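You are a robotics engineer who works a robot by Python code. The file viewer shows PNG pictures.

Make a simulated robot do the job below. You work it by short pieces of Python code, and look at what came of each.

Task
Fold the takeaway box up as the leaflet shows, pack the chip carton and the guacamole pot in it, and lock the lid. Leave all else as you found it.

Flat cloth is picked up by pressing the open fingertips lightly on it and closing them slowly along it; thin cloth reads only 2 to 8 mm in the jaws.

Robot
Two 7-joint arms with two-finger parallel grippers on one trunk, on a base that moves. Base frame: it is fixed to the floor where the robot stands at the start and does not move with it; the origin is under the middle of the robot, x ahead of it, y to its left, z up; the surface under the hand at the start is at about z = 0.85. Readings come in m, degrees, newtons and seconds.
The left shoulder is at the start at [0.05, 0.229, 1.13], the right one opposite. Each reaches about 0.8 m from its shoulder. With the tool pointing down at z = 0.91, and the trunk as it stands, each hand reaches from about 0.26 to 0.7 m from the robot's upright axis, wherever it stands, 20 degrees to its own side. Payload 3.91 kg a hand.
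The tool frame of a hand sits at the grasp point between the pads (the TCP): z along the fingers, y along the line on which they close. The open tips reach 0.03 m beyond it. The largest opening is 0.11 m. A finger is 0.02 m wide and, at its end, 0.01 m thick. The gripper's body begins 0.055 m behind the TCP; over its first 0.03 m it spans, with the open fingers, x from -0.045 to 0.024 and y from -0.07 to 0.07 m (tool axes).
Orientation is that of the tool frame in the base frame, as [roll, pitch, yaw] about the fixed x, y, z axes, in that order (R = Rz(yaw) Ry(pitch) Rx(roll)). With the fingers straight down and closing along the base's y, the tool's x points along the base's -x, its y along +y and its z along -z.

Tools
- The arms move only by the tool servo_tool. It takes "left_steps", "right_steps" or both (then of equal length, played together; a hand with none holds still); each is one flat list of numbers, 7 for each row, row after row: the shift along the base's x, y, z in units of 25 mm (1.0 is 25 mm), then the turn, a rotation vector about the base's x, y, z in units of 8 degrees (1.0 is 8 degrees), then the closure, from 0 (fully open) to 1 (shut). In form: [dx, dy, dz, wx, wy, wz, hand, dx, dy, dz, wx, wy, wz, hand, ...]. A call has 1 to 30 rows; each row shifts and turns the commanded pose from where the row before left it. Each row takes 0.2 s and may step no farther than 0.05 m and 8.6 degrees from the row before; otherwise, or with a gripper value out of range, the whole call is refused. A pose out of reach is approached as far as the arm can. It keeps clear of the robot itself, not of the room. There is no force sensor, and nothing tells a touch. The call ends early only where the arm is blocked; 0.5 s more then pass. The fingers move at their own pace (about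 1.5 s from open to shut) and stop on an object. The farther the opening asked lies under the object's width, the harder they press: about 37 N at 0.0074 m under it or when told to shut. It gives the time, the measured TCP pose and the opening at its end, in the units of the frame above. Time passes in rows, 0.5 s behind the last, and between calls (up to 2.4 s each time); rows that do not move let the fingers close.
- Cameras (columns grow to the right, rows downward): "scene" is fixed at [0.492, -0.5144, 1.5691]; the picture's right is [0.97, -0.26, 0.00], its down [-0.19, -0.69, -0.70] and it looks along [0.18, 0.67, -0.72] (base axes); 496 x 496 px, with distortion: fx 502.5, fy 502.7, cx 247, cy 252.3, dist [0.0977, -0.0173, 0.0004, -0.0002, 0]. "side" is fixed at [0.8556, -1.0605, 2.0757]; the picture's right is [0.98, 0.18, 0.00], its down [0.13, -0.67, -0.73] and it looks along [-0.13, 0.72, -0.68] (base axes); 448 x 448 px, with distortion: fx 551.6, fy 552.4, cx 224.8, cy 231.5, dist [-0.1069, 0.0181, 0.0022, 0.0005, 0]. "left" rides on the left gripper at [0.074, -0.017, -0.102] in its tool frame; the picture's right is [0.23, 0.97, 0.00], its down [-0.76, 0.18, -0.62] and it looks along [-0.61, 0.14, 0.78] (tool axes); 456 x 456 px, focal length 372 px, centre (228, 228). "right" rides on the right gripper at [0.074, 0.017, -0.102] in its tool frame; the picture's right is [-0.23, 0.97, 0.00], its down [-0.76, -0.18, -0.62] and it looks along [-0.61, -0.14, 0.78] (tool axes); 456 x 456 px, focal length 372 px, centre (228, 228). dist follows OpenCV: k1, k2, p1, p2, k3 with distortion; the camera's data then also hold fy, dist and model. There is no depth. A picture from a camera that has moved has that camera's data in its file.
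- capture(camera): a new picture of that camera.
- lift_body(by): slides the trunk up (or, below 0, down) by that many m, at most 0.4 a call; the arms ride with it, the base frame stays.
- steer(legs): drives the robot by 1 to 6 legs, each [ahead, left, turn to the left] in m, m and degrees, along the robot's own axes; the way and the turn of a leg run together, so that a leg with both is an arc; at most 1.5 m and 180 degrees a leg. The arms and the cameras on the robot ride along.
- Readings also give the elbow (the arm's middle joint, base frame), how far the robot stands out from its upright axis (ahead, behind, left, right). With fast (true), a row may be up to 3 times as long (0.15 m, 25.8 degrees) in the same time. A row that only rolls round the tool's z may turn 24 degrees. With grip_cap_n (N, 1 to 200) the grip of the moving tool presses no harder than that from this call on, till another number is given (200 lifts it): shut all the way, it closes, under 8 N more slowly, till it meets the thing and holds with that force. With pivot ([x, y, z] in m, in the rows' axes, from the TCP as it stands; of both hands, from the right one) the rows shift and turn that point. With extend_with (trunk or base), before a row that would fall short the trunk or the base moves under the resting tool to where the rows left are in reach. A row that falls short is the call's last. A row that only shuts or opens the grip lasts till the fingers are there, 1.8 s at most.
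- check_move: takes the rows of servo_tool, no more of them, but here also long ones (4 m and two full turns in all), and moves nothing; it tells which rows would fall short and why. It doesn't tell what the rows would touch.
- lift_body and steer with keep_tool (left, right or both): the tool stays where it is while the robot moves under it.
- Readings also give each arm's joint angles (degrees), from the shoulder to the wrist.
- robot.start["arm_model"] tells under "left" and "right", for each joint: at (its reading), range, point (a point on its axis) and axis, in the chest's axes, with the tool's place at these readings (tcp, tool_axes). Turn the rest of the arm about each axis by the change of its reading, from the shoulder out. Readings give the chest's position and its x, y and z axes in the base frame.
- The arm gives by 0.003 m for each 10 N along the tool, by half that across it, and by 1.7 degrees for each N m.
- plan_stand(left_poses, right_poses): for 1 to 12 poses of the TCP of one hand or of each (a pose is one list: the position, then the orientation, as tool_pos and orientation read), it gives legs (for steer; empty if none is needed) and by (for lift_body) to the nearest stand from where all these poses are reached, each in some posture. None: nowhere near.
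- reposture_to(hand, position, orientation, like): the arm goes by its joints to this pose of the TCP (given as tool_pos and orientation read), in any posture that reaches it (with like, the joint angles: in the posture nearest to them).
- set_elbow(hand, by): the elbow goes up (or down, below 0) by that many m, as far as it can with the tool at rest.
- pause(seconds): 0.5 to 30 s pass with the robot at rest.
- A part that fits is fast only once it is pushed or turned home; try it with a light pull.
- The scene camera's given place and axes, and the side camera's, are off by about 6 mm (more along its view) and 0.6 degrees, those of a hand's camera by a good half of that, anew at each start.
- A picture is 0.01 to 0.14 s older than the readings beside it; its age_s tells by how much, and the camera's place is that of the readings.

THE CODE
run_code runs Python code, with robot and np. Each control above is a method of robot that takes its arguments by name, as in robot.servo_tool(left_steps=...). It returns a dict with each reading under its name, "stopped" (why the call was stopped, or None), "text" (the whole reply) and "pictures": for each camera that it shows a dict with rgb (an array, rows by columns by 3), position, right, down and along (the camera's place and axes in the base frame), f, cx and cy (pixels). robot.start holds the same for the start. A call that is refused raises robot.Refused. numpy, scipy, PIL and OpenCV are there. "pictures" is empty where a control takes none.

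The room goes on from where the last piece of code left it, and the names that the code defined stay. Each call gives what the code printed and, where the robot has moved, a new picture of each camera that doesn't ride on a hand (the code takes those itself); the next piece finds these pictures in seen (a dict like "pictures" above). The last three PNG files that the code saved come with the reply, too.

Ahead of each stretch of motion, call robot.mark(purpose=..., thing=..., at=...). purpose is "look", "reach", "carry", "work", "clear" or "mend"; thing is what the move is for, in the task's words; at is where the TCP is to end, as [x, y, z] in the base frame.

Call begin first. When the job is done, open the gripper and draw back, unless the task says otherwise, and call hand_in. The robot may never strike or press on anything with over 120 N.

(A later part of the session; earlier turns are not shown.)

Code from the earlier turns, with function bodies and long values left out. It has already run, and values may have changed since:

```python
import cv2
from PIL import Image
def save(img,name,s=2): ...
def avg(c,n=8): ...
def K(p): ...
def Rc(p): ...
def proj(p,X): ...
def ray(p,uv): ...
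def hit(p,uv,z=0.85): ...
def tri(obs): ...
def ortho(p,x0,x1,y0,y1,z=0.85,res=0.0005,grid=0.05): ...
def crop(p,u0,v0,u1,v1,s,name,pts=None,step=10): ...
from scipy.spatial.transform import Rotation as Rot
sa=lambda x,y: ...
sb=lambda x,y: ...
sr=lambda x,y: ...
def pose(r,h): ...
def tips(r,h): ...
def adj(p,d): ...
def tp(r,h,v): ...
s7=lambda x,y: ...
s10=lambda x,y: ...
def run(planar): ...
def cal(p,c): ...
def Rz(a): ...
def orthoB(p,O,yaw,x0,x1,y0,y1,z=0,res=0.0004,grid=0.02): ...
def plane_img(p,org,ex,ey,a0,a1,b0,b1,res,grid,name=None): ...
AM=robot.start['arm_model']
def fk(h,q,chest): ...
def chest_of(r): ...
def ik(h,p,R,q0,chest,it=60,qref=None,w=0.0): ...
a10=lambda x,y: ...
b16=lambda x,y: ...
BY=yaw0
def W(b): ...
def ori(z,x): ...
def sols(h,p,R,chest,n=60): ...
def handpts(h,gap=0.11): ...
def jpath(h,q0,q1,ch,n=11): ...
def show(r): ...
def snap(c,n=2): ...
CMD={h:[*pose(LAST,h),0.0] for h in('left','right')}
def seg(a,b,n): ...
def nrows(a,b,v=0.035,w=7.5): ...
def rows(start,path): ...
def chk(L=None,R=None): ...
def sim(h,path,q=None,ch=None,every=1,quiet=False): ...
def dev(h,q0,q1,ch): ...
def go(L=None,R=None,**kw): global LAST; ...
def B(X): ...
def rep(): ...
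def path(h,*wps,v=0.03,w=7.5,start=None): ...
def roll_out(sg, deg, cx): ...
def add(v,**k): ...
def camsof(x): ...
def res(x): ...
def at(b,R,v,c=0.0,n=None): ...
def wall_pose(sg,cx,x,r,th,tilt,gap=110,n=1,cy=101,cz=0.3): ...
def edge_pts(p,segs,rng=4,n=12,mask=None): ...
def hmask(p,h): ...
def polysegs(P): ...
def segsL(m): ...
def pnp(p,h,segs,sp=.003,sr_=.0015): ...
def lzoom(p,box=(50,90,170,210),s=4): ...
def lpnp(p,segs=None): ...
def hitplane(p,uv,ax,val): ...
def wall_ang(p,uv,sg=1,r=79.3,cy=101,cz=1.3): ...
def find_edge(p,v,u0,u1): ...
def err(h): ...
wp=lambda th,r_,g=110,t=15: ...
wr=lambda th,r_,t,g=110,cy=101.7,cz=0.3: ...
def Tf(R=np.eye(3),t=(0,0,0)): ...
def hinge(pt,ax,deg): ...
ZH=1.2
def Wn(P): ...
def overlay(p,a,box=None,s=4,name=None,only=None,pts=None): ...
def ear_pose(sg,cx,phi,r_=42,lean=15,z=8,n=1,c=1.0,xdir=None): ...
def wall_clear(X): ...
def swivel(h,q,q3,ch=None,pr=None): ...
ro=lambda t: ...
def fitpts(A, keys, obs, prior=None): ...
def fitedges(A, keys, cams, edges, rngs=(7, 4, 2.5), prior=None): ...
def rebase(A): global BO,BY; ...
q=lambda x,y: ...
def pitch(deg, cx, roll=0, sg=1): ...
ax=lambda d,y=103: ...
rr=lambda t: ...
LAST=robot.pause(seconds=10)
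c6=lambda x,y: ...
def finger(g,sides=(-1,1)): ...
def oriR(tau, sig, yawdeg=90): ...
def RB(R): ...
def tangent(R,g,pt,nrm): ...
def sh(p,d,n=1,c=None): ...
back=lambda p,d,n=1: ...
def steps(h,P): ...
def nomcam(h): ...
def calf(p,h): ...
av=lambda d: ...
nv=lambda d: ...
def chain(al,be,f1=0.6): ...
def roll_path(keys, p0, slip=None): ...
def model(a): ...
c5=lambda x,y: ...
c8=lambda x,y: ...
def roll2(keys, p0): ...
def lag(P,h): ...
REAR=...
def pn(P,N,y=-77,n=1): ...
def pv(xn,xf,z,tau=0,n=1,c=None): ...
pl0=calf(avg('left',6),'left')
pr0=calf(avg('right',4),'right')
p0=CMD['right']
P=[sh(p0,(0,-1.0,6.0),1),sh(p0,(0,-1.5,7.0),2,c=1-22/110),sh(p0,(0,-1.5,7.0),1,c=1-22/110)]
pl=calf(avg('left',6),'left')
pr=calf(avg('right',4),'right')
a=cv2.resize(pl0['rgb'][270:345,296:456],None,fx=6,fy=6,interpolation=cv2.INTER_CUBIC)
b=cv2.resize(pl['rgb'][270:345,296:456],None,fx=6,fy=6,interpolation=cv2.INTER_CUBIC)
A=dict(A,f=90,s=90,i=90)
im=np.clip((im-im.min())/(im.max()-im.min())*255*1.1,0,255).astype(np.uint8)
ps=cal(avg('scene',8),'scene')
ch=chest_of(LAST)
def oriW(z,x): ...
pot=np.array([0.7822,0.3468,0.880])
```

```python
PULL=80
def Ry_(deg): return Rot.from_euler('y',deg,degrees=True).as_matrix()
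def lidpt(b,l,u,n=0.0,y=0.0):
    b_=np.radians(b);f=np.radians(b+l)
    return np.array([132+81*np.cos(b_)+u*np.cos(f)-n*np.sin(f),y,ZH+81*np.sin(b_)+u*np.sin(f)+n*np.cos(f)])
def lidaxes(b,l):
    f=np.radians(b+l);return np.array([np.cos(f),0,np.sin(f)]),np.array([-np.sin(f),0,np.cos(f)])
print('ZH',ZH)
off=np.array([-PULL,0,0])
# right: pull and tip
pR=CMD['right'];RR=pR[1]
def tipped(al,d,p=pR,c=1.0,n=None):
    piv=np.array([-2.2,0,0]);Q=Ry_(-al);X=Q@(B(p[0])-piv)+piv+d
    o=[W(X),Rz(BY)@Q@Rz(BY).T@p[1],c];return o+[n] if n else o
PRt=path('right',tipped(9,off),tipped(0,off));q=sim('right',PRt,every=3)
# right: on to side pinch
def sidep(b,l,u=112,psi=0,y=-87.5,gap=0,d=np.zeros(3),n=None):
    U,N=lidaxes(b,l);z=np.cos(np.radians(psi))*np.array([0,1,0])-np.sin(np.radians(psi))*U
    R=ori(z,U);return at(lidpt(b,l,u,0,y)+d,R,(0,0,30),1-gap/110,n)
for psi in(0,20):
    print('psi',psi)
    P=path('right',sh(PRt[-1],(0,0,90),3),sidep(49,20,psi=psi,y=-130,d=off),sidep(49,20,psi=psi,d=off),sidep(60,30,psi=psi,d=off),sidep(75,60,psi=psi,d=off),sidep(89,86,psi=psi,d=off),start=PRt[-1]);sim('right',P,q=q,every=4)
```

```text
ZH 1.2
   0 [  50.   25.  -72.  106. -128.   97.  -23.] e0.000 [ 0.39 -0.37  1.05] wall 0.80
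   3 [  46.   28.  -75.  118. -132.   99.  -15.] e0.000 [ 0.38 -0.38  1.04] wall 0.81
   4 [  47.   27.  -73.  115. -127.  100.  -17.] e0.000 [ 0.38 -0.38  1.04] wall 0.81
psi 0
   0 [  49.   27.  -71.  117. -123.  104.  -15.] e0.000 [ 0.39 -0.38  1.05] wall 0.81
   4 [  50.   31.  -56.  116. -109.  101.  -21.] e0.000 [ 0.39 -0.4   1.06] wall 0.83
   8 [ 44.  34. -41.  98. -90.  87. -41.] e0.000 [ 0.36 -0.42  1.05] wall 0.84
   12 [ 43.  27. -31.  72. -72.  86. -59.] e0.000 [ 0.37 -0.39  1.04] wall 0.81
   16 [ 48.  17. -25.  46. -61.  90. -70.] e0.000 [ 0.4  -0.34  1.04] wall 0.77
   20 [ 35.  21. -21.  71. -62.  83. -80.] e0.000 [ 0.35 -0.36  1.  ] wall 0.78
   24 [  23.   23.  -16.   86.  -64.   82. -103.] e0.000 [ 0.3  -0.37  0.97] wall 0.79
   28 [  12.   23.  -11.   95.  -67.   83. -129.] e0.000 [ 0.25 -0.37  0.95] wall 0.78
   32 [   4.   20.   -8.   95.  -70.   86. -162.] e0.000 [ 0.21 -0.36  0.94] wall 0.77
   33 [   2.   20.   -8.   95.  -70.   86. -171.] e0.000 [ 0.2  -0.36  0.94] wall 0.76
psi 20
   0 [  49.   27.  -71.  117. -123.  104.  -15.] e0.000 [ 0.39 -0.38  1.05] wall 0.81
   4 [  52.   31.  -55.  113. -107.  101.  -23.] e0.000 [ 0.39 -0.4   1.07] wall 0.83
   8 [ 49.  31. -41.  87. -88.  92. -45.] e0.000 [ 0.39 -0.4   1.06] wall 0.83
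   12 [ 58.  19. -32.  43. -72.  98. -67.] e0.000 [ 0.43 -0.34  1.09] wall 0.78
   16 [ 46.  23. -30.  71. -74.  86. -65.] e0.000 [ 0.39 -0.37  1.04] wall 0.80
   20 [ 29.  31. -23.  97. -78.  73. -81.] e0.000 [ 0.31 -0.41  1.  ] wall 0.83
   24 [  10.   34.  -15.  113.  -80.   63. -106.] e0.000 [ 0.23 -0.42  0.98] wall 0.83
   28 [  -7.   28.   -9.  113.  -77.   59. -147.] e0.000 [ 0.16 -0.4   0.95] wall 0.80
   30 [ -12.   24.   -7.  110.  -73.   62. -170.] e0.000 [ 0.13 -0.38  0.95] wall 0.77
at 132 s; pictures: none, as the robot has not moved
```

```python
for psi in(0,20):
    pe=sidep(89,86,psi=psi,d=off);q0=ik('right',pe[0],pe[1],[2,20,-8,95,-70,86,-165],ch)[0]
    for q3 in(-8,-25,-40,-55,-70):
        qq=swivel('right',q0,q3,ch,pe[:2]);print(psi,qq.round(),fk('right',qq,ch)[2][3].round(2))
# left hook
def hookR(fw,th):  # th: tilt from vertical toward -y ; fw: forward component (deg)
    z=np.array([np.sin(np.radians(fw)),-np.cos(np.radians(fw))*np.sin(np.radians(th)),-np.cos(np.radians(fw))*np.cos(np.radians(th))])
    return ori(z,(0,-1,1))
pL=CMD['left']
P=path('left',sh(pL,(0,0,60),2),at((200,150,60),hookR(15,55),(0,0,30),1),at((200,82,13),hookR(15,55),(0,0,30),1),at(lidpt(45,20,60,-10,82)+off,hookR(10,55),(0,0,30),1),at(lidpt(90,40,60,-10,82)+off,hookR(10,55),(0,0,30),1))
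print(len(P));q=sim('left',P,every=2)
```

```text
0 [   2.   20.   -8.   95.  -70.   86. -171.] [ 0.2  -0.36  0.94]
0 [   7.   35.  -25.   95.  -54.   72. -178.] [ 0.22 -0.43  0.98]
0 [  15.   44.  -40.   95.  -41.   64. -186.] [ 0.24 -0.46  1.01]
0 [  24.   50.  -55.   95.  -29.   59. -195.] [ 0.26 -0.48  1.04]
0 [  34.   53.  -70.   95.  -18.   56. -203.] [ 0.29 -0.49  1.07]
20 [ -12.   25.   -8.  110.  -71.   60. -170.] [ 0.13 -0.38  0.95]
20 [  -6.   43.  -25.  110.  -52.   44. -182.] [ 0.16 -0.46  1.  ]
20 [   3.   52.  -40.  110.  -33.   36. -195.] [ 0.19 -0.49  1.03]
20 [  14.   58.  -55.  110.  -16.   32. -210.] [ 0.22 -0.51  1.06]
20 [  26.   61.  -70.  110.    0.   31. -223.] [ 0.25 -0.52  1.08]
29
   0 [  85.   19. -110.   60.  111.  -81. -137.] e0.000 [0.47 0.28 1.2 ] wall 0.16
   2 [  89.   23. -109.   68.  109.  -79. -139.] e0.000 [0.46 0.31 1.22] wall 0.14
   4 [  89.   29. -108.   75.  103.  -70. -147.] e0.000 [0.45 0.34 1.22] wall 0.11
   6 [  89.   35. -107.   81.   98.  -61. -157.] e0.000 [0.44 0.36 1.22] wall 0.08
   8 [  86.   40. -106.   85.   95.  -52. -169.] e0.000 [0.42 0.39 1.21] wall 0.05
   10 [ 108.   51. -133.   93.   92.  -33. -169.] e0.218 [0.37 0.44 1.28] wall -0.00
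   12 [  99.   42. -133.   96.   82.  -13. -169.] e0.072 [0.41 0.4  1.26] wall 0.04
   14 [ 101.   37. -145.   78.   16.   25. -111.] e0.000 [0.42 0.38 1.26] wall 0.06
   16 [  91.   41. -134.   69.   14.   37. -126.] e0.000 [0.41 0.4  1.22] wall 0.04
   18 [  85.   35. -131.   66.   17.   33. -128.] e0.000 [0.43 0.37 1.19] wall 0.07
   20 [  87.   35. -131.   71.   17.   29. -127.] e0.000 [0.43 0.37 1.2 ] wall 0.07
   22 [  98.   39. -136.   83.   15.   28. -122.] e0.000 [0.42 0.39 1.25] wall 0.05
   24 [ 105.   43. -140.   95.   14.   24. -120.] e0.000 [0.4  0.41 1.28] wall 0.03
   26 [ 110.   49. -142.  108.   12.   17. -121.] e0.000 [0.38 0.43 1.29] wall 0.01
   28 [ 114.   54. -146.  119.   11.   10. -121.] e0.000 [0.35 0.45 1.3 ] wall -0.02
at 132 s; pictures: none, as the robot has not moved
```

```python
for psi in(-15,0,20,35):
    pe=sidep(89,86,psi=psi,d=off);q0=ik('right',pe[0],pe[1],[2,20,-8,95,-70,86,-165],ch)[0]
    for q3 in(-8,5,20):
        qq=swivel('right',q0,q3,ch,pe[:2]);print(psi,qq.round(),fk('right',qq,ch)[2][3].round(2))
def hookR(fw,th,xd=(0,-1,1)):
    z=np.array([np.sin(np.radians(fw)),-np.cos(np.radians(fw))*np.sin(np.radians(th)),-np.cos(np.radians(fw))*np.cos(np.radians(th))])
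    return ori(z,xd)
for xd in((1,0,0),):
  for th in(40,50):
    for fw in(0,15):
        print(xd,th,fw)
        P=path('left',sh(pL,(0,0,60),2),at((200,130,60),hookR(fw,th,xd),(0,0,30),1),at((200,82,13),hookR(fw,th,xd),(0,0,30),1),at(lidpt(45,20,60,-10,82)+off,hookR(0,th,xd),(0,0,30),1),at(lidpt(90,40,60,-10,82)+off,hookR(0,th,xd),(0,0,30),1))
        q=sim('left',P,every=5)
```

```text
-15 [  13.   15.   -8.   82.  -72.  104. -172.] [ 0.25 -0.33  0.94]
-15 [  12.    4.    5.   82.  -84.  115. -169.] [ 0.25 -0.28  0.93]
-15 [  15.   -9.   20.   82.  -98.  128. -169.] [ 0.27 -0.21  0.94]
0 [   2.   20.   -8.   95.  -70.   86. -171.] [ 0.2  -0.36  0.94]
0 [   2.    7.    5.   95.  -82.  100. -167.] [ 0.2  -0.29  0.92]
0 [   5.   -9.   20.   95.  -96.  116. -167.] [ 0.22 -0.21  0.93]
20 [ -12.   25.   -8.  110.  -71.   60. -170.] [ 0.13 -0.38  0.95]
20 [ -12.    8.    5.  110.  -85.   78. -166.] [ 0.12 -0.3   0.93]
20 [  -8.  -12.   20.  110.  -99.   98. -167.] [ 0.14 -0.2   0.93]
35 [ -22.   24.   -8.  119.  -79.   43. -169.] [ 0.08 -0.38  0.96]
35 [ -23.    3.    5.  119.  -92.   64. -167.] [ 0.07 -0.27  0.94]
35 [ -18.  -19.   20.  119. -104.   87. -170.] [ 0.1  -0.16  0.94]
(1, 0, 0) 40 0
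   0 [  85.   19. -110.   60.  111.  -81. -137.] e0.000 [0.47 0.28 1.2 ] wall 0.16
   5 [  81.   33.  -98.   62.  117.  -66. -155.] e0.000 [0.44 0.36 1.18] wall 0.09
   10 [  70.   27.  -90.   49.  125.  -58. -171.] e0.000 [0.44 0.33 1.13] wall 0.11
   15 [  82.   46.  -95.   88.  118.  -52. -147.] e0.000 [0.4  0.41 1.2 ] wall 0.02
   19 [  86.   58. -100.  114.  108.  -45. -130.] e0.000 [0.35 0.45 1.21] wall -0.02
(1, 0, 0) 40 15
   0 [  85.   19. -110.   60.  111.  -81. -137.] e0.000 [0.47 0.28 1.2 ] wall 0.16
   5 [  84.   37. -102.   75.  109.  -58. -141.] e0.000 [0.43 0.37 1.2 ] wall 0.07
   10 [  71.   40.  -95.   73.  113.  -35. -155.] e0.000 [0.41 0.39 1.15] wall 0.05
   15 [  80.   42.  -94.   80.  119.  -54. -151.] e0.000 [0.41 0.4  1.19] wall 0.04
   20 [  86.   58.  -99.  114.  107.  -45. -130.] e0.000 [0.35 0.45 1.21] wall -0.02
(1, 0, 0) 50 0
   0 [  85.   19. -110.   60.  111.  -81. -137.] e0.000 [0.47 0.28 1.2 ] wall 0.16
   5 [  80.   34.  -97.   62.  119.  -67. -156.] e0.000 [0.43 0.36 1.18] wall 0.08
   10 [  47.   21.  -29.   47.   84.  -80. -172.] e0.037 [0.4  0.3  1.04] wall 0.13
   15 [  41.   27.  -27.   79.   84.  -84. -152.] e0.000 [0.37 0.34 1.03] wall 0.09
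   20 [  24.   38.  -22.  112.   85.  -81. -135.] e0.000 [0.29 0.39 1.01] wall 0.03
(1, 0, 0) 50 15
   0 [  85.   19. -110.   60.  111.  -81. -137.] e0.000 [0.47 0.28 1.2 ] wall 0.16
   5 [  83.   37. -101.   74.  112.  -59. -144.] e0.000 [0.43 0.37 1.19] wall 0.06
   10 [  64.   43.  -85.   71.  126.  -38. -170.] e0.000 [0.39 0.4  1.13] wall 0.03
   15 [  71.   43.  -88.   76.  127.  -48. -163.] e0.000 [0.4  0.4  1.15] wall 0.03
   20 [  76.   58.  -92.  106.  120.  -42. -148.] e0.000 [0.34 0.46 1.19] wall -0.03
   21 [  77.   61.  -93.  112.  117.  -40. -144.] e0.000 [0.33 0.47 1.19] wall -0.04
at 132 s; pictures: none, as the robot has not moved
```

```python
pL=CMD['left'];pR=CMD['right']
PL=path('left',sh(pL,(0,0,1),1,c=1-24/110),sh(pL,(6,0,30),2,c=1-24/110),sh(pL,(14,4,92),3,c=1-24/110))
PR=path('right',sh(pR,(0,0,0),1,c=1.0))
robot.mark(purpose='clear',thing='left side wall of the takeaway box',at=list(PL[-1][0]))
go(L=PL,R=PR,grip_cap_n=30)
pl=calf(avg('left',6),'left');pr=calf(avg('right',3),'right')
save(pl['rgb'],'a.png');overlay(pl,A,None,2,'b.png');overlay(pr,A,None,2,'c.png')
```

```text
L box [130.2 106.4 125.7] err [-0.4  1.5  0.1] [-0.1 -0.  -0.2] gap 0.0242 q [  91.   20. -107.   60.  112.  -88. -138.] el [0.47 0.29 1.23]
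R box [  3.  -79.2  39.8] err [ 0.8 -0.7  1.3] [ 0.  -0.1 -0.1] gap 0.0089 q [  52.   22.  -71.   98. -124.   97.  -28.] el [ 0.4  -0.36  1.06]
t 133.3 chest [0.1197, -0.0257, 1.2312]
at 133 s; pictures: scene, side, a.png, b.png, c.png
```

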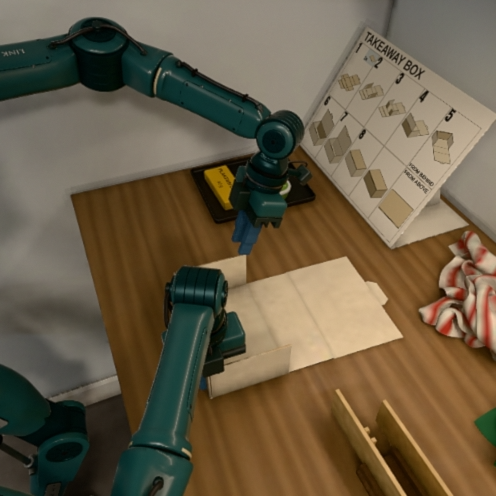

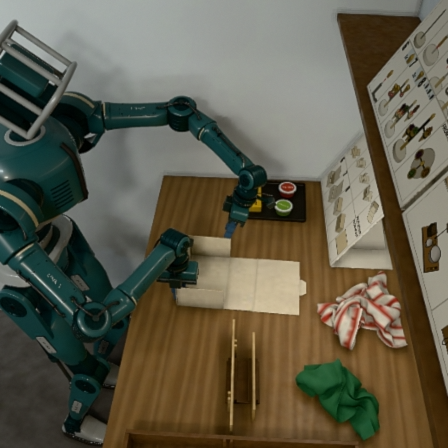

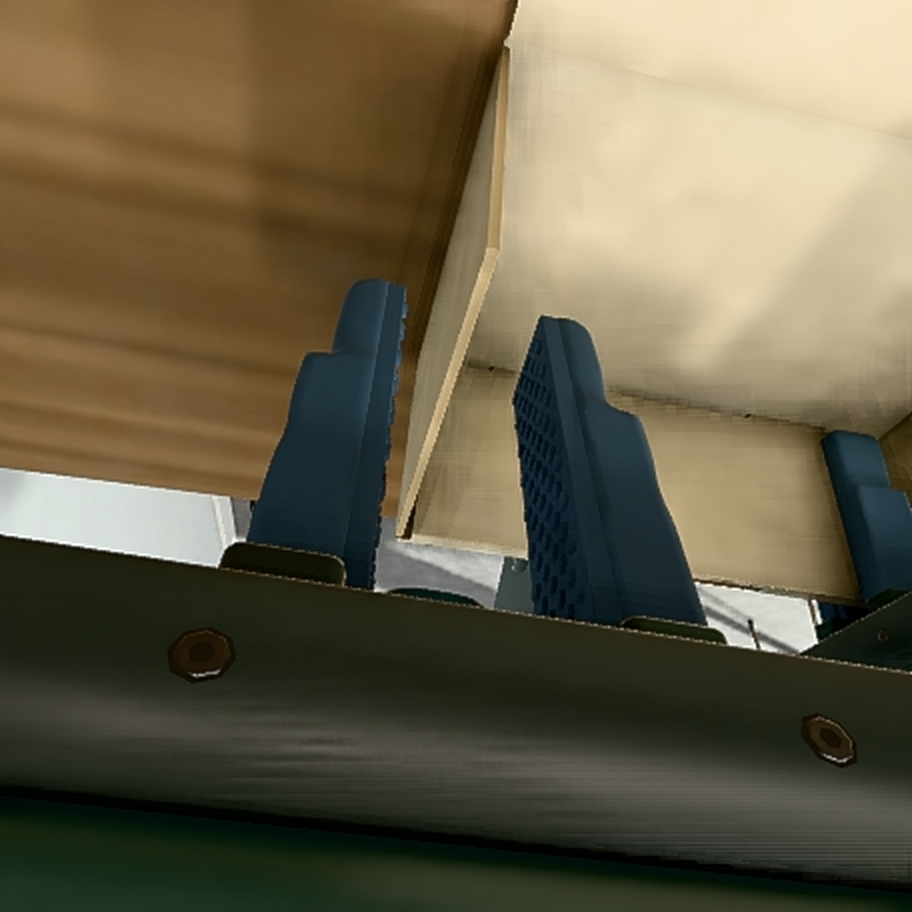

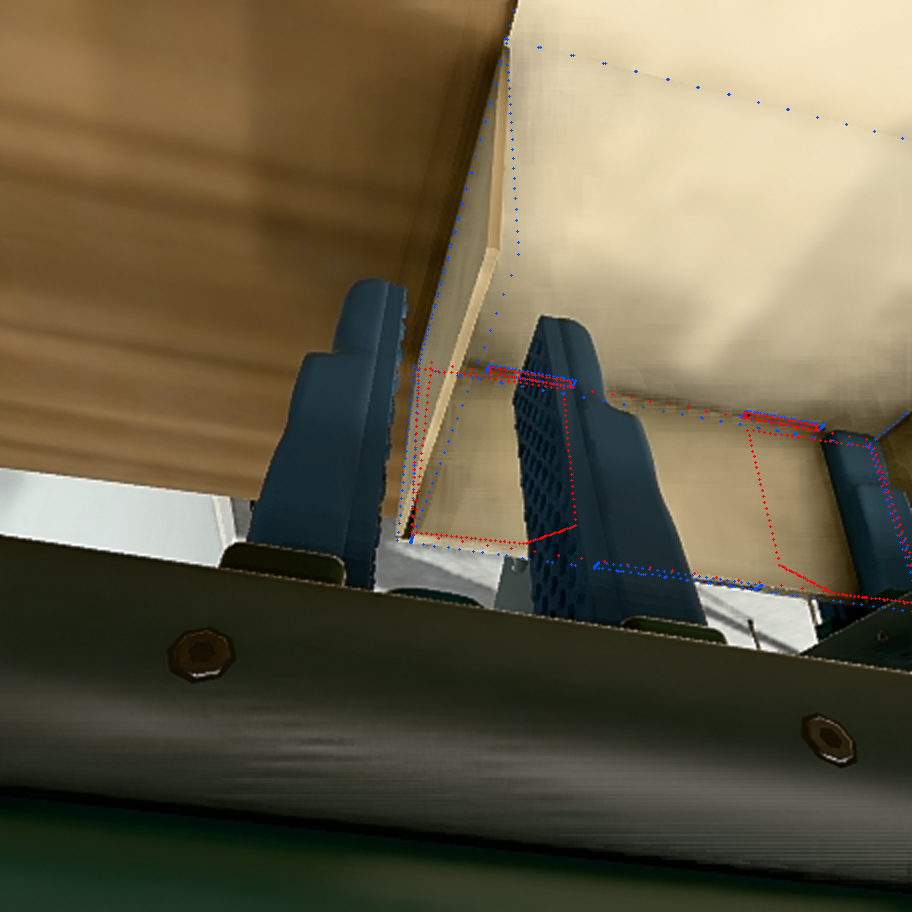

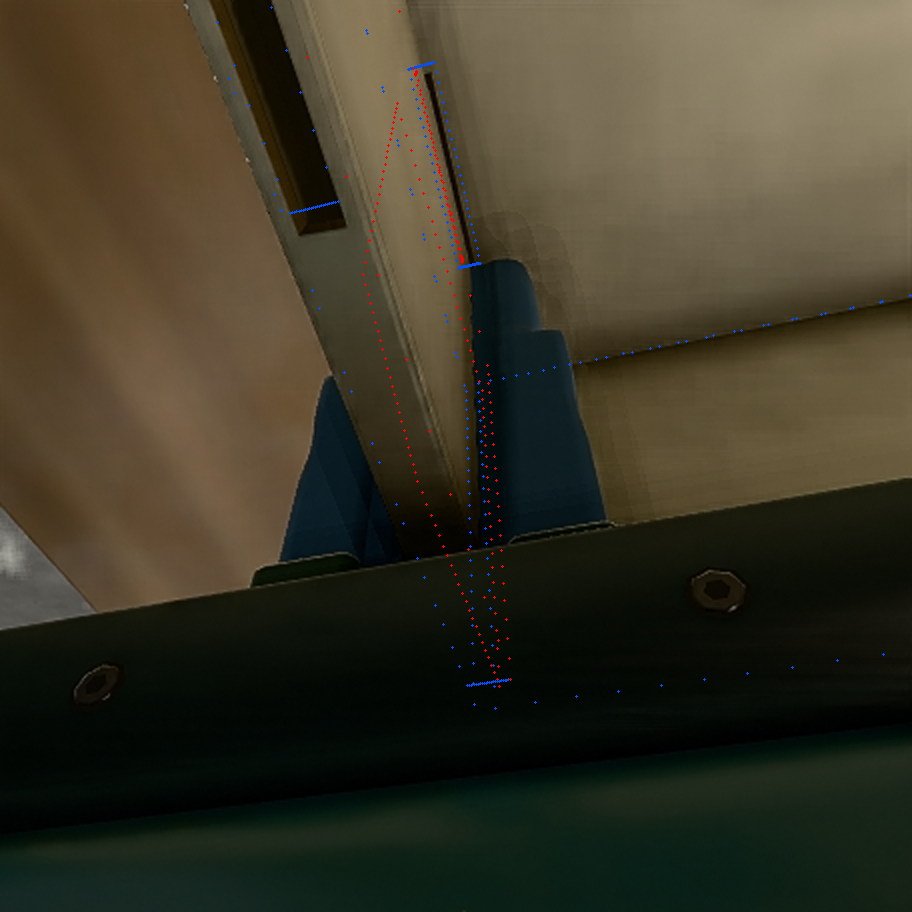

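```python
crop(pl,220,160,430,240,5,'a.png')
A=fitpts(A,['wL'],[(pl,'wL',2,sr(494,250)),(pl,'wL',3,sr(402,537))])
ch=chest_of(LAST);qL=np.array(LAST['left_joint angles'])
TH=51;Rh=hookR(12,TH,(1,0,0))
pre=at((258-PULL,135,55),Rh,(0,0,30),1)
q0=ik('left',pre[0],pre[1],[41,27,-27,79,84,-84,-152],ch)[0]
for q3 in(-30,-15,0,15):
    qq=swivel('left',q0,q3,ch,pre[:2]);print(qq.round(),fk('left',qq,ch)[2][3].round(2))
qt=swivel('left',q0,-10,ch,pre[:2])
HP=handpts('left',0.024)
for s in np.linspace(0,1,11):
    p,R,pts,_=fk('left',qL+(qt-qL)*s,ch);X=HP@R.T+p
    print(round(s,1),B(p).round(),'tip',B(p+R[:,2]*.03).round(),'minz',round(B(X[np.argmin(X[:,2])])[2]),pts[3].round(2),round(wall_clear(pts[3])-.06,2))
P=path('left',at((258-PULL,85,16),Rh,(0,0,30),1),at(lidpt(45,20,50,-12,85)+off,hookR(5,TH,(1,0,0)),(0,0,30),1),at(lidpt(90,36,50,-10,85)+off,hookR(0,TH,(1,0,0)),(0,0,30),1),start=pre);q=sim('left',P,q=qt,every=2)
```

```text
{'wL': 88.77} res [ 1.2 -0.1 -2.2  1.4]
[  36.   34.  -30.   75.   88.  -67. -162.] [0.34 0.37 1.03]
[  32.   25.  -15.   75.   76.  -76. -163.] [0.33 0.33 1.  ]
[  30.   15.    0.   75.   62.  -87. -167.] [0.34 0.28 0.98]
[  32.    4.   15.   75.   47.  -96. -174.] [0.35 0.23 0.98]
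0.0 [131. 106. 125.] tip [122. 105.  96.] minz 93 [0.47 0.29 1.23] 0.15
0.1 [121.  74. 115.] tip [111.  70.  87.] minz 81 [0.47 0.29 1.2 ] 0.15
0.2 [114.  48. 111.] tip [105.  41.  84.] minz 75 [0.46 0.29 1.17] 0.15
0.3 [112.  29. 111.] tip [102.  19.  84.] minz 73 [0.46 0.29 1.15] 0.15
0.4 [114.  19. 112.] tip [105.   5.  87.] minz 74 [0.45 0.29 1.12] 0.15
0.5 [120.  17. 114.] tip [113.   0.  90.] minz 76 [0.43 0.3  1.1 ] 0.14
0.6 [131.  25. 114.] tip [125.   6.  91.] minz 76 [0.42 0.3  1.07] 0.14
0.7 [143.  43. 110.] tip [140.  22.  89.] minz 73 [0.4  0.3  1.05] 0.13
0.8 [156.  71. 103.] tip [155.  49.  83.] minz 66 [0.38 0.31 1.03] 0.13
0.9 [166. 110.  90.] tip [169.  87.  72.] minz 54 [0.36 0.31 1.01] 0.12
1.0 [172. 158.  73.] tip [178. 135.  55.] minz 37 [0.33 0.32 0.99] 0.11
   0 [  30.   20.  -11.   74.   70.  -78. -165.] e0.000 [0.34 0.31 0.99] wall 0.12
   2 [  30.   16.  -14.   70.   68.  -74. -166.] e0.000 [0.34 0.29 0.98] wall 0.14
   4 [  31.   19.  -13.   80.   70.  -83. -157.] e0.000 [0.34 0.3  0.99] wall 0.13
   6 [  29.   21.  -12.   91.   73.  -89. -150.] e0.000 [0.33 0.31 0.99] wall 0.12
   8 [  23.   24.  -10.  104.   75.  -92. -143.] e0.000 [0.3  0.32 0.98] wall 0.10
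   9 [  20.   25.   -9.  110.   77.  -94. -140.] e0.000 [0.28 0.33 0.97] wall 0.09
at 133 s; pictures: a.png
```

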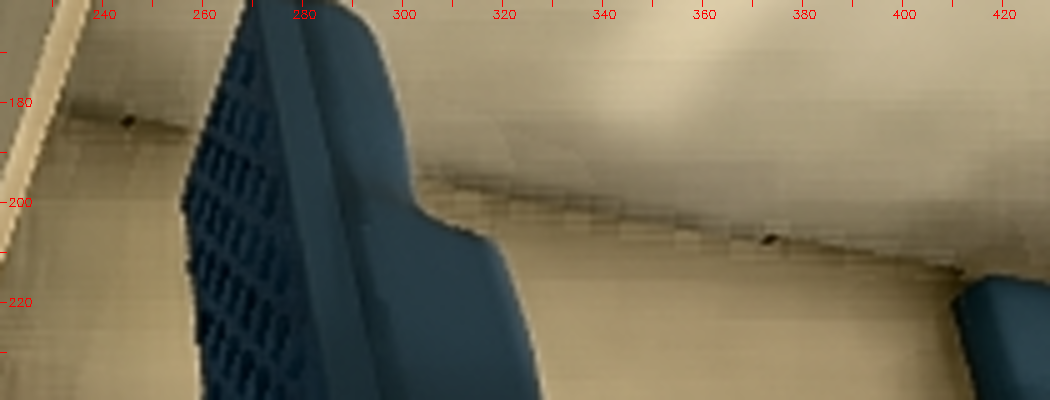

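```python
pR=list(CMD['right']);pR_flat=list(pR)
PR=path('right',tipped(3,np.array([-12,0,1.5]),pR,1.0,1),tipped(12,off+[0,0,1.5],pR,1.0,4))
mid=at((258-PULL+10,148,78),hookR(8,33,(1,0,0)),(0,0,30),1.0)
PL=path('left',mid)
print(len(PL),len(PR));q=sim('left',PL,every=2)
r=chk(L=PL,R=PR)
if 'short' not in r['text'] or True:
    pass
```

```text
6 5
   0 [  90.   25. -106.   65.  111.  -82. -138.] e0.000 [0.46 0.31 1.23] wall 0.13
   2 [  88.   34. -103.   71.  110.  -69. -142.] e0.000 [0.44 0.36 1.22] wall 0.08
   4 [  83.   42.  -99.   74.  111.  -57. -149.] e0.000 [0.41 0.39 1.2 ] wall 0.04
   5 [  80.   45.  -96.   75.  113.  -51. -154.] e0.000 [0.4  0.41 1.19] wall 0.03
every row is in reach
at 133 s; pictures: scene, side
```

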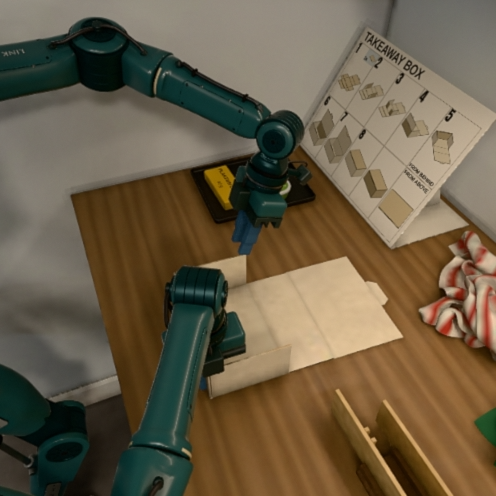

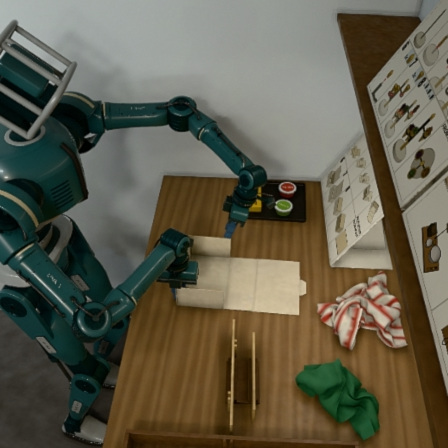

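```python
mid=at((205,128,88),hookR(8,22,(1,0,0)),(0,0,30),1.0)
PL=path('left',mid);q=sim('left',PL,every=2)
for q3 in(-80,-60,-40,-20,-10):
    qq=swivel('left',q,q3,ch,mid[:2]);el=fk('left',qq,ch)[2][3];print(qq.round(),el.round(2),round(wall_clear(el)-.06,2))
robot.mark(purpose='work',thing='takeaway box: tip it to lift the lid off the table',at=list(PR[-1][0]))
go(L=PL,R=PR)
ps=cal(avg('scene',6),'scene');pd=cal(avg('side',6),'side');pl=calf(avg('left',3),'left')
save(ps['rgb'],'a.png');save(pl['rgb'],'b.png')
```

```text
0 [  91.   23. -106.   63.  111.  -82. -138.] e0.000 [0.46 0.31 1.23] wall 0.14
   2 [  89.   30. -104.   68.  107.  -69. -140.] e0.000 [0.45 0.34 1.22] wall 0.10
   4 [  87.   36. -102.   71.  105.  -56. -144.] e0.000 [0.43 0.37 1.21] wall 0.07
[  74.   36.  -80.   71.   90.  -66. -142.] [0.42 0.37 1.16] 0.07
[  63.   33.  -60.   71.   77.  -76. -143.] [0.42 0.36 1.12] 0.08
[  54.   26.  -40.   71.   63.  -87. -147.] [0.41 0.33 1.08] 0.11
[  47.   15.  -20.   71.   45.  -97. -154.] [0.4  0.28 1.04] 0.16
[  46.    9.  -10.   71.   35. -101. -160.] [0.4  0.25 1.03] 0.19
L box [200.9 139.7 116.5] err [0.1 0.6 1. ] [ 0.3 -0.  -0.2] gap 0.0 q [  87.   36. -103.   71.  106.  -56. -144.] el [0.43 0.37 1.21]
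R box [-87.2 -80.8  39.6] err [-1.3 -2.3 -0.5] [ 0.2  0.2 -0.2] gap 0.0089 q [  45.   30.  -78.  123. -140.   98.  -12.] el [ 0.37 -0.39  1.04]
t 135.4 chest [0.1196, -0.0261, 1.2321]
at 135 s; pictures: scene, side, a.png, b.png
```

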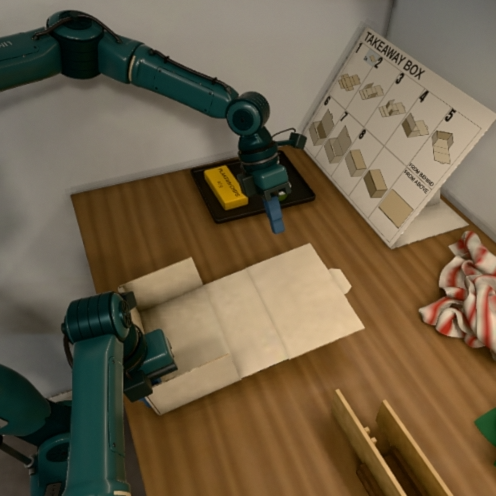

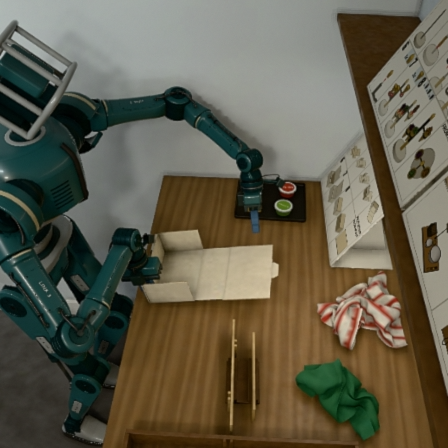

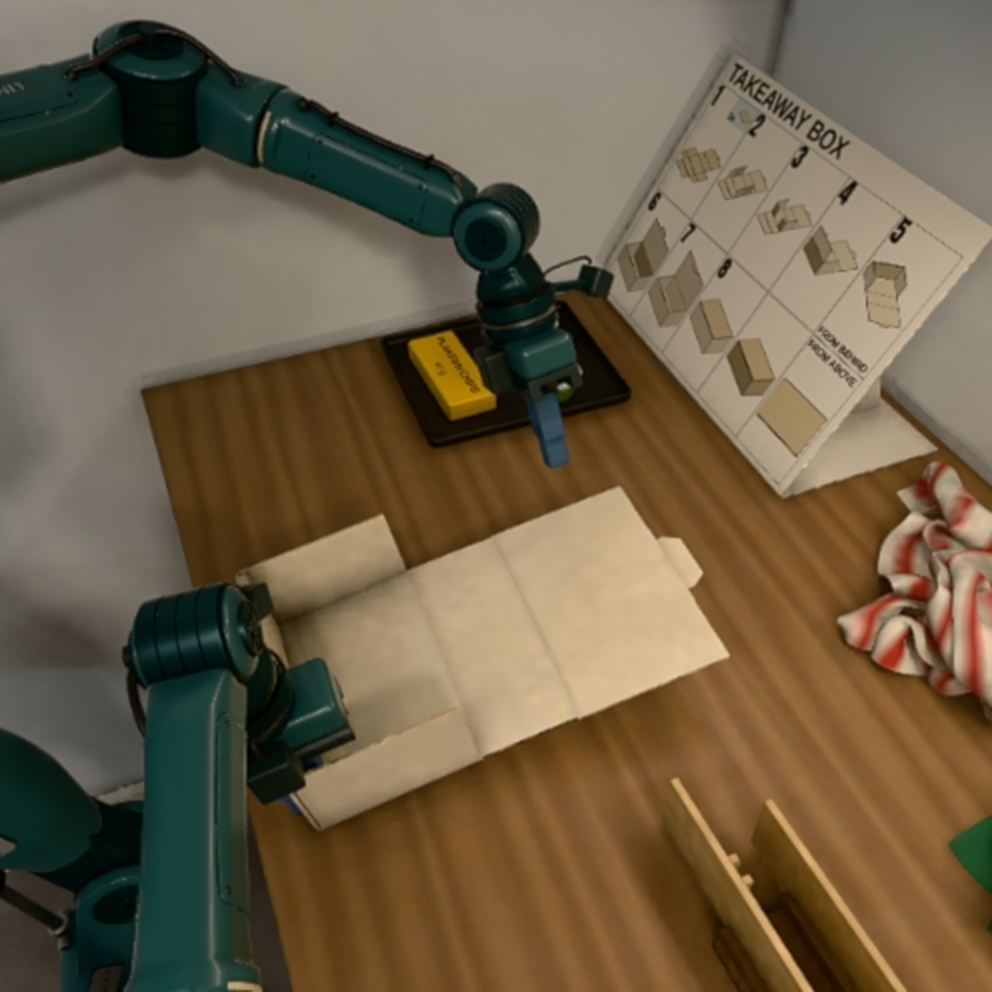

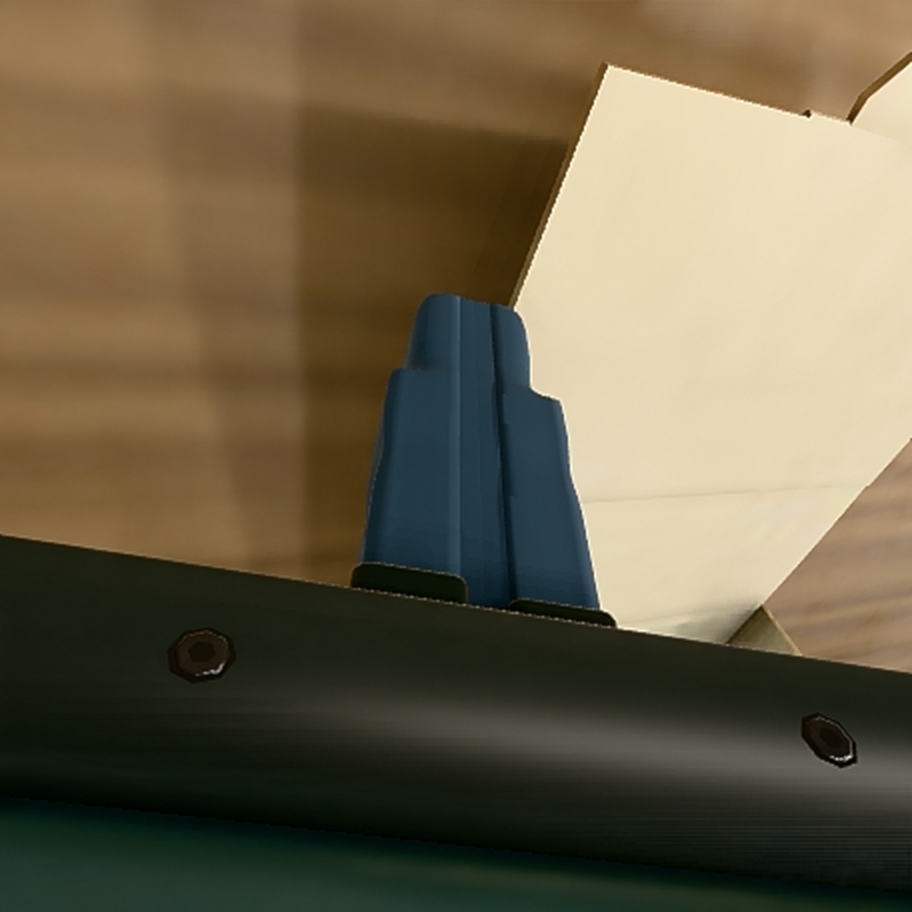

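```python
print(REAR)
A2=dict(A,dx=-83,dz=29,ry=-12,b=-3,l=0,t=0)
obs=[(ps,'l',2,sr(619,486)),(ps,'l',3,sr(729,657)),(ps,'wL',2,sr(384,514)),(ps,'wR',2,sr(457,707)),(ps,'base',0,sr(319,829)),(pl,'l',2,sr(606,64)),(pl,'b',3,sr(868,486)),(pl,'wR',2,sr(764,606))]
A2=fitpts(A2,['dx','dy','dz','yaw','ry','rx','b','l'],obs,prior={'ry':1,'rx':1,'l':.5})
A2=fitedges(A2,['dx','dy','dz','yaw','ry','rx','b','l'],[ps,pd,pl],[('l',1,2),('l',2,3),('l',3,0),('b',1,2),('b',3,0),('wL',2,3)],rngs=(4,2.5),prior={'ry':2,'rx':2,'l':.5,'dz':1})
overlay(ps,A2,(100,220,380,430),4,'a.png');crop(pl,376,10,456,100,10,'b.png');overlay(pl,A2,None,2,'c.png')
M=model(A2);print(M['l'].round(1),M['base'].round(1))
```

```text
[('l', 0, 3), ('l', 1, 2), ('l', 2, 3), ('b', 0, 3), ('b', 1, 2), ('wR', 0, 1)]
{'dx': -62.31, 'dy': 19.17, 'dz': -15.68, 'yaw': -1.75, 'ry': -11.69, 'rx': -1.88, 'b': 33.2, 'l': -30.13} res [ -1.1  -5.6  -5.6  -4.   12.    9.3   9.8   9.2  11.9   1.2   1.1  -1.5 -20.3  -0.9  10.6  18.5]
{'dx': -84.7, 'dy': 3.79, 'dz': 27.21, 'yaw': -0.53, 'ry': -11.67, 'rx': -0.63, 'b': -0.9, 'l': -0.24} 148 med 0.25
[[ 125.7 -101.2   41.3]
 [ 127.6  103.8   43.5]
 [ 256.4  102.3   67.5]
 [ 254.5 -102.7   65.2]] [[-84.1 -97.8  -0.7]
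 [ 46.1 -99.3  26.2]
 [ 48.  103.7  28.4]
 [-82.3 105.2   1.5]]
at 135 s; pictures: a.png, b.png, c.png
```

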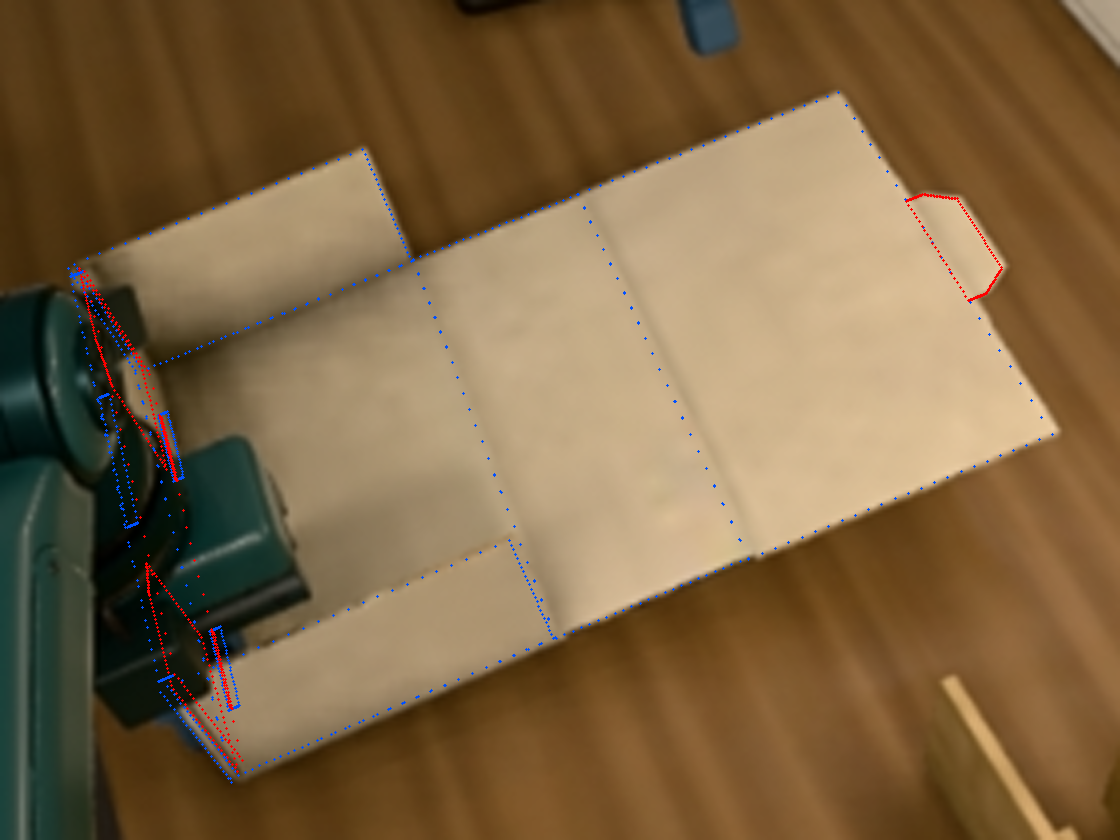

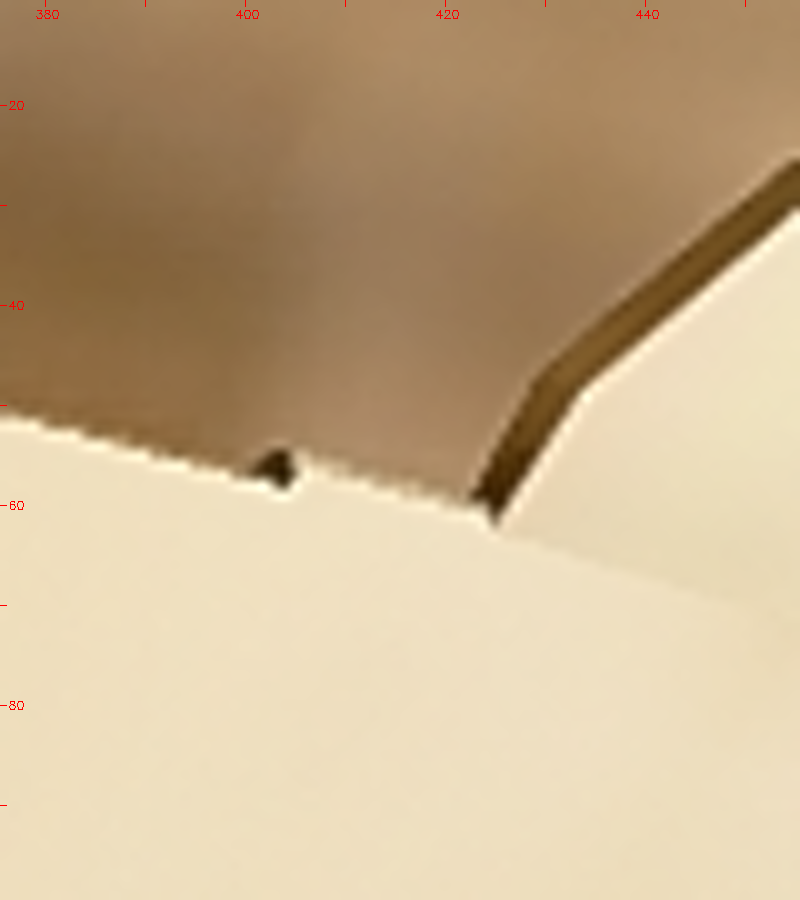

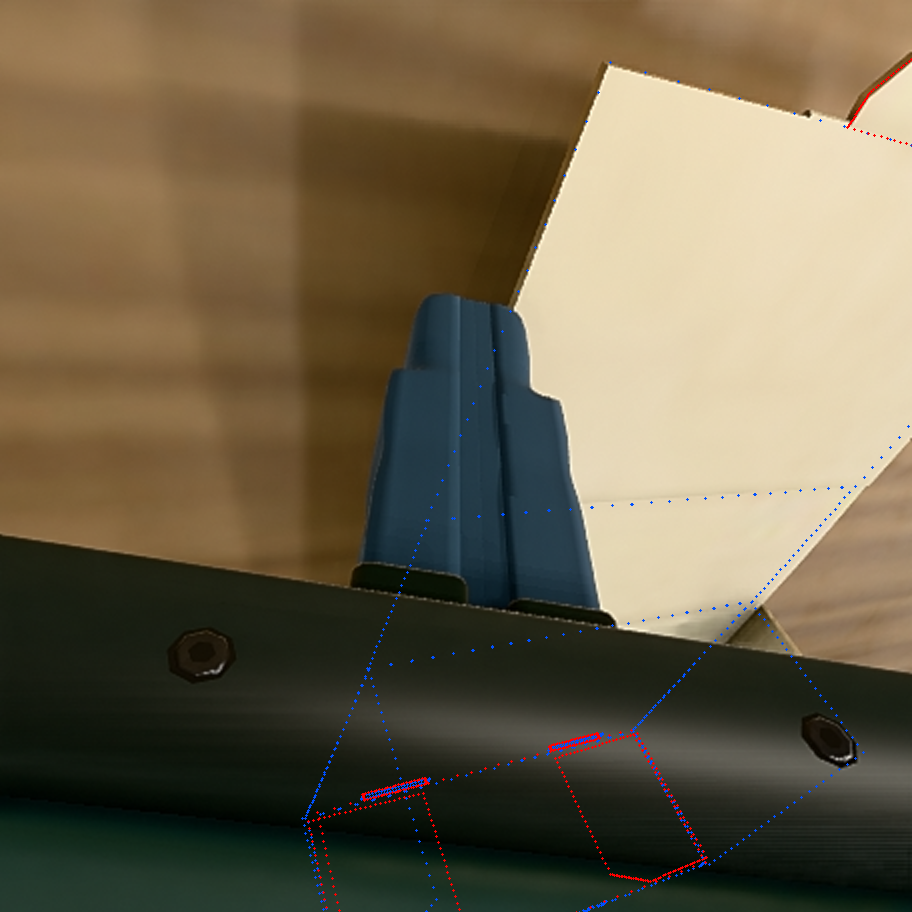

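```python
off2=np.array([-81,1.2,0]);YE=102.5
def lidframe(al,b,l,off=off2):
    piv=np.array([-2.2,0,0]);Q=Ry_(-al);U,N=lidaxes(b,l)
    return Q@(lidpt(b,l,0)-piv)+piv+off+[0,0,1.0*al/12],Q@U,Q@N
F0=[]
for x in(-10,10):
    for s in(-1,1):
        F0+=[(x,s*y,z) for y,z in[(5,30),(7.5,29.2),(9.3,27.5)]+[(10,z) for z in np.arange(25,10,-.5)]+[(15,z) for z in np.arange(10,-31,-.5)]]
F0=np.array(F0,float)
def support(X,Rb,O,N):
    P=F0@Rb.T+X;ok=P[:,1]<=O[1]+YE;d=np.where(ok,(P-O)@N,-1e9);i=np.argmax(d);return i,d[i]+1.2,P[i]
def boxhand(X,Rb):
    P=[(x,y,z) for x in np.linspace(-45,24,6) for y in np.linspace(-70,70,15) for z in(-55,-85)]+[(74+a,-17+b,-102+c) for a in(-20,30) for b in(-25,25) for c in(-30,15)]
    return np.array(P,float)@Rb.T+X
keys=[(11.7,-0.9,0,47),(8,8,1,52),(4,18,4,58),(0,30,8,64),(0,41,12,68),(0,52,16,68),(0,63,20,68),(0,73,24,68),(0,82,27,68),(0,90,30,68)]
HK=[];O,U,N=lidframe(*keys[0][:3]);Rb=RB(hookR(12,47,(1,0,0)))
X=np.array([182,O[1]+YE-15.5,16])-Rb[:,2]*30;i,d,P=support(X,Rb,O,N);print('start pen',d.round(1),F0[i],P.round(1));X0=X.copy();X=X-N*d
uc=(P-O)@U;yc=P[1];fc=F0[i]
for k in range(1,len(keys)):
    for s in np.linspace(.1,1,10):
        al,b,l,th=np.array(keys[k-1])*(1-s)+np.array(keys[k])*s
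        O,U,N=lidframe(al,b,l);Rb=RB(hookR(12,th,(1,0,0)))
        X=O+U*uc-1.2*N+[0,yc-O[1],0]-Rb@fc
        i,d,P=support(X,Rb,O,N);X=X-N*d;P=P-N*d;uc=(P-O)@U;yc=P[1];fc=F0[i]
    H=boxhand(X,Rb);near=np.abs((H-O)@N)<12
    HK.append([W(X),hookR(12,th,(1,0,0)),1.0,1])
    print(b,l,'tcp',X.round(),'tip',(X+Rb[:,2]*30).round(),'u',round(uc),fc,'minz',H[:,2].min().round(),'body y',H[near,1].min().round() if near.any() else None,'ally',H[:,1].min().round())
R0=hookR(12,47,(1,0,0));ins=[W(X0),R0,1.0];print('minz',boxhand(X0,RB(R0))[:,2].min())
PLa=path('left',sh(ins,(0,32,22),4),sh(ins,(0,12,2),1),ins+[1]);PLb=path('left',*HK,start=ins)
steps('left',PLa+PLb)
qs=swivel('left',LAST['left_joint angles'],-22,chest_of(LAST));print(qs.round(),fk('left',qs,chest_of(LAST))[2][3].round(3));q=sim('left',PLa+PLb,q=qs,every=2)
```

```text
start pen 0.6 [-10.  15.  -8.] [164.3 103.6  50.9]
8.0 1.0 tcp [175. 108.  37.] tip [181.  85.  19.] u 37 [-10.  15.  -8.] minz 9.0 body y 154.0 ally 100.0
18.0 4.0 tcp [171. 107.  41.] tip [177.  82.  25.] u 37 [-10.  15.  -8.] minz 5.0 body y 151.0 ally 107.0
30.0 8.0 tcp [163. 105.  48.] tip [169.  79.  35.] u 37 [-10.  15.  -8.] minz 4.0 body y 149.0 ally 114.0
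41.0 12.0 tcp [147. 104.  67.] tip [153.  77.  56.] u 37 [-10.  15.  -8.] minz 19.0 body y 140.0 ally 119.0
52.0 16.0 tcp [127. 104.  83.] tip [134.  77.  72.] u 37 [-10.  15.  -8.] minz 35.0 body y 132.0 ally 119.0
63.0 20.0 tcp [105. 104.  94.] tip [111.  77.  83.] u 37 [-10.  15.  -8.] minz 46.0 body y 127.0 ally 119.0
73.0 24.0 tcp [ 84. 104. 100.] tip [90. 77. 89.] u 5 [-10.  -15.    4.5] minz 52.0 body y 124.0 ally 119.0
82.0 27.0 tcp [ 71. 104. 103.] tip [77. 77. 92.] u 5 [-10.  -15.    4.5] minz 54.0 body y 119.0 ally 119.0
90.0 30.0 tcp [ 58. 104. 103.] tip [65. 77. 92.] u 3 [-10. -15.  10.] minz 55.0 body y 119.0 ally 119.0
minz 15.127526504718535
[195. 140. 101.] tip [199. 126.  75.] 16 6.3 0.0
[188. 140.  87.] tip [194. 124.  62.] 16 6.3 0.0
[182. 141.  72.] tip [188. 122.  50.] 16 6.3 0.0
[176. 142.  58.] tip [182. 120.  38.] 16 6.3 0.0
[176. 122.  38.] tip [182. 100.  18.] 28 0.0 0.0
[176. 110.  36.] tip [182.  88.  16.] 12 0.0 0.0
[175. 108.  37.] tip [181.  85.  19.] 2 5.0 0.0
[171. 107.  41.] tip [177.  82.  25.] 5 6.0 0.0
[163. 105.  48.] tip [169.  79.  35.] 11 6.0 0.0
[147. 104.  67.] tip [153.  77.  56.] 25 4.0 0.0
[127. 104.  83.] tip [134.  77.  72.] 25 0.0 0.0
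[105. 104.  94.] tip [111.  77.  83.] 25 0.0 0.0
[ 84. 104. 100.] tip [90. 77. 89.] 22 0.0 0.0
[ 71. 104. 103.] tip [77. 77. 92.] 14 0.0 0.0
[ 58. 104. 103.] tip [65. 77. 92.] 12 0.0 0.0
[  48.   17.  -22.   71.   47.  -96. -154.] [0.405 0.284 1.046]
   0 [  43.   17.  -18.   73.   50.  -92. -155.] e0.000 [0.39 0.29 1.03] wall 0.15
   2 [  35.   17.  -11.   74.   58.  -85. -161.] e0.000 [0.36 0.29 1.  ] wall 0.14
   4 [  31.   14.   -9.   71.   61.  -78. -166.] e0.000 [0.34 0.28 0.98] wall 0.15
   6 [  30.   13.   -8.   69.   64.  -77. -169.] e0.000 [0.34 0.27 0.98] wall 0.16
   8 [  28.   19.  -14.   69.   84.  -70. -172.] e0.000 [0.33 0.3  0.98] wall 0.13
   10 [  21.   21.  -11.   83.   86.  -70. -165.] e0.000 [0.29 0.31 0.97] wall 0.11
   12 [  14.   24.   -9.   96.   85.  -70. -158.] e0.000 [0.26 0.32 0.96] wall 0.09
   14 [   9.   25.   -9.  102.   85.  -69. -156.] e0.000 [0.23 0.33 0.96] wall 0.09
at 135 s; pictures: none, as the robot has not moved
```

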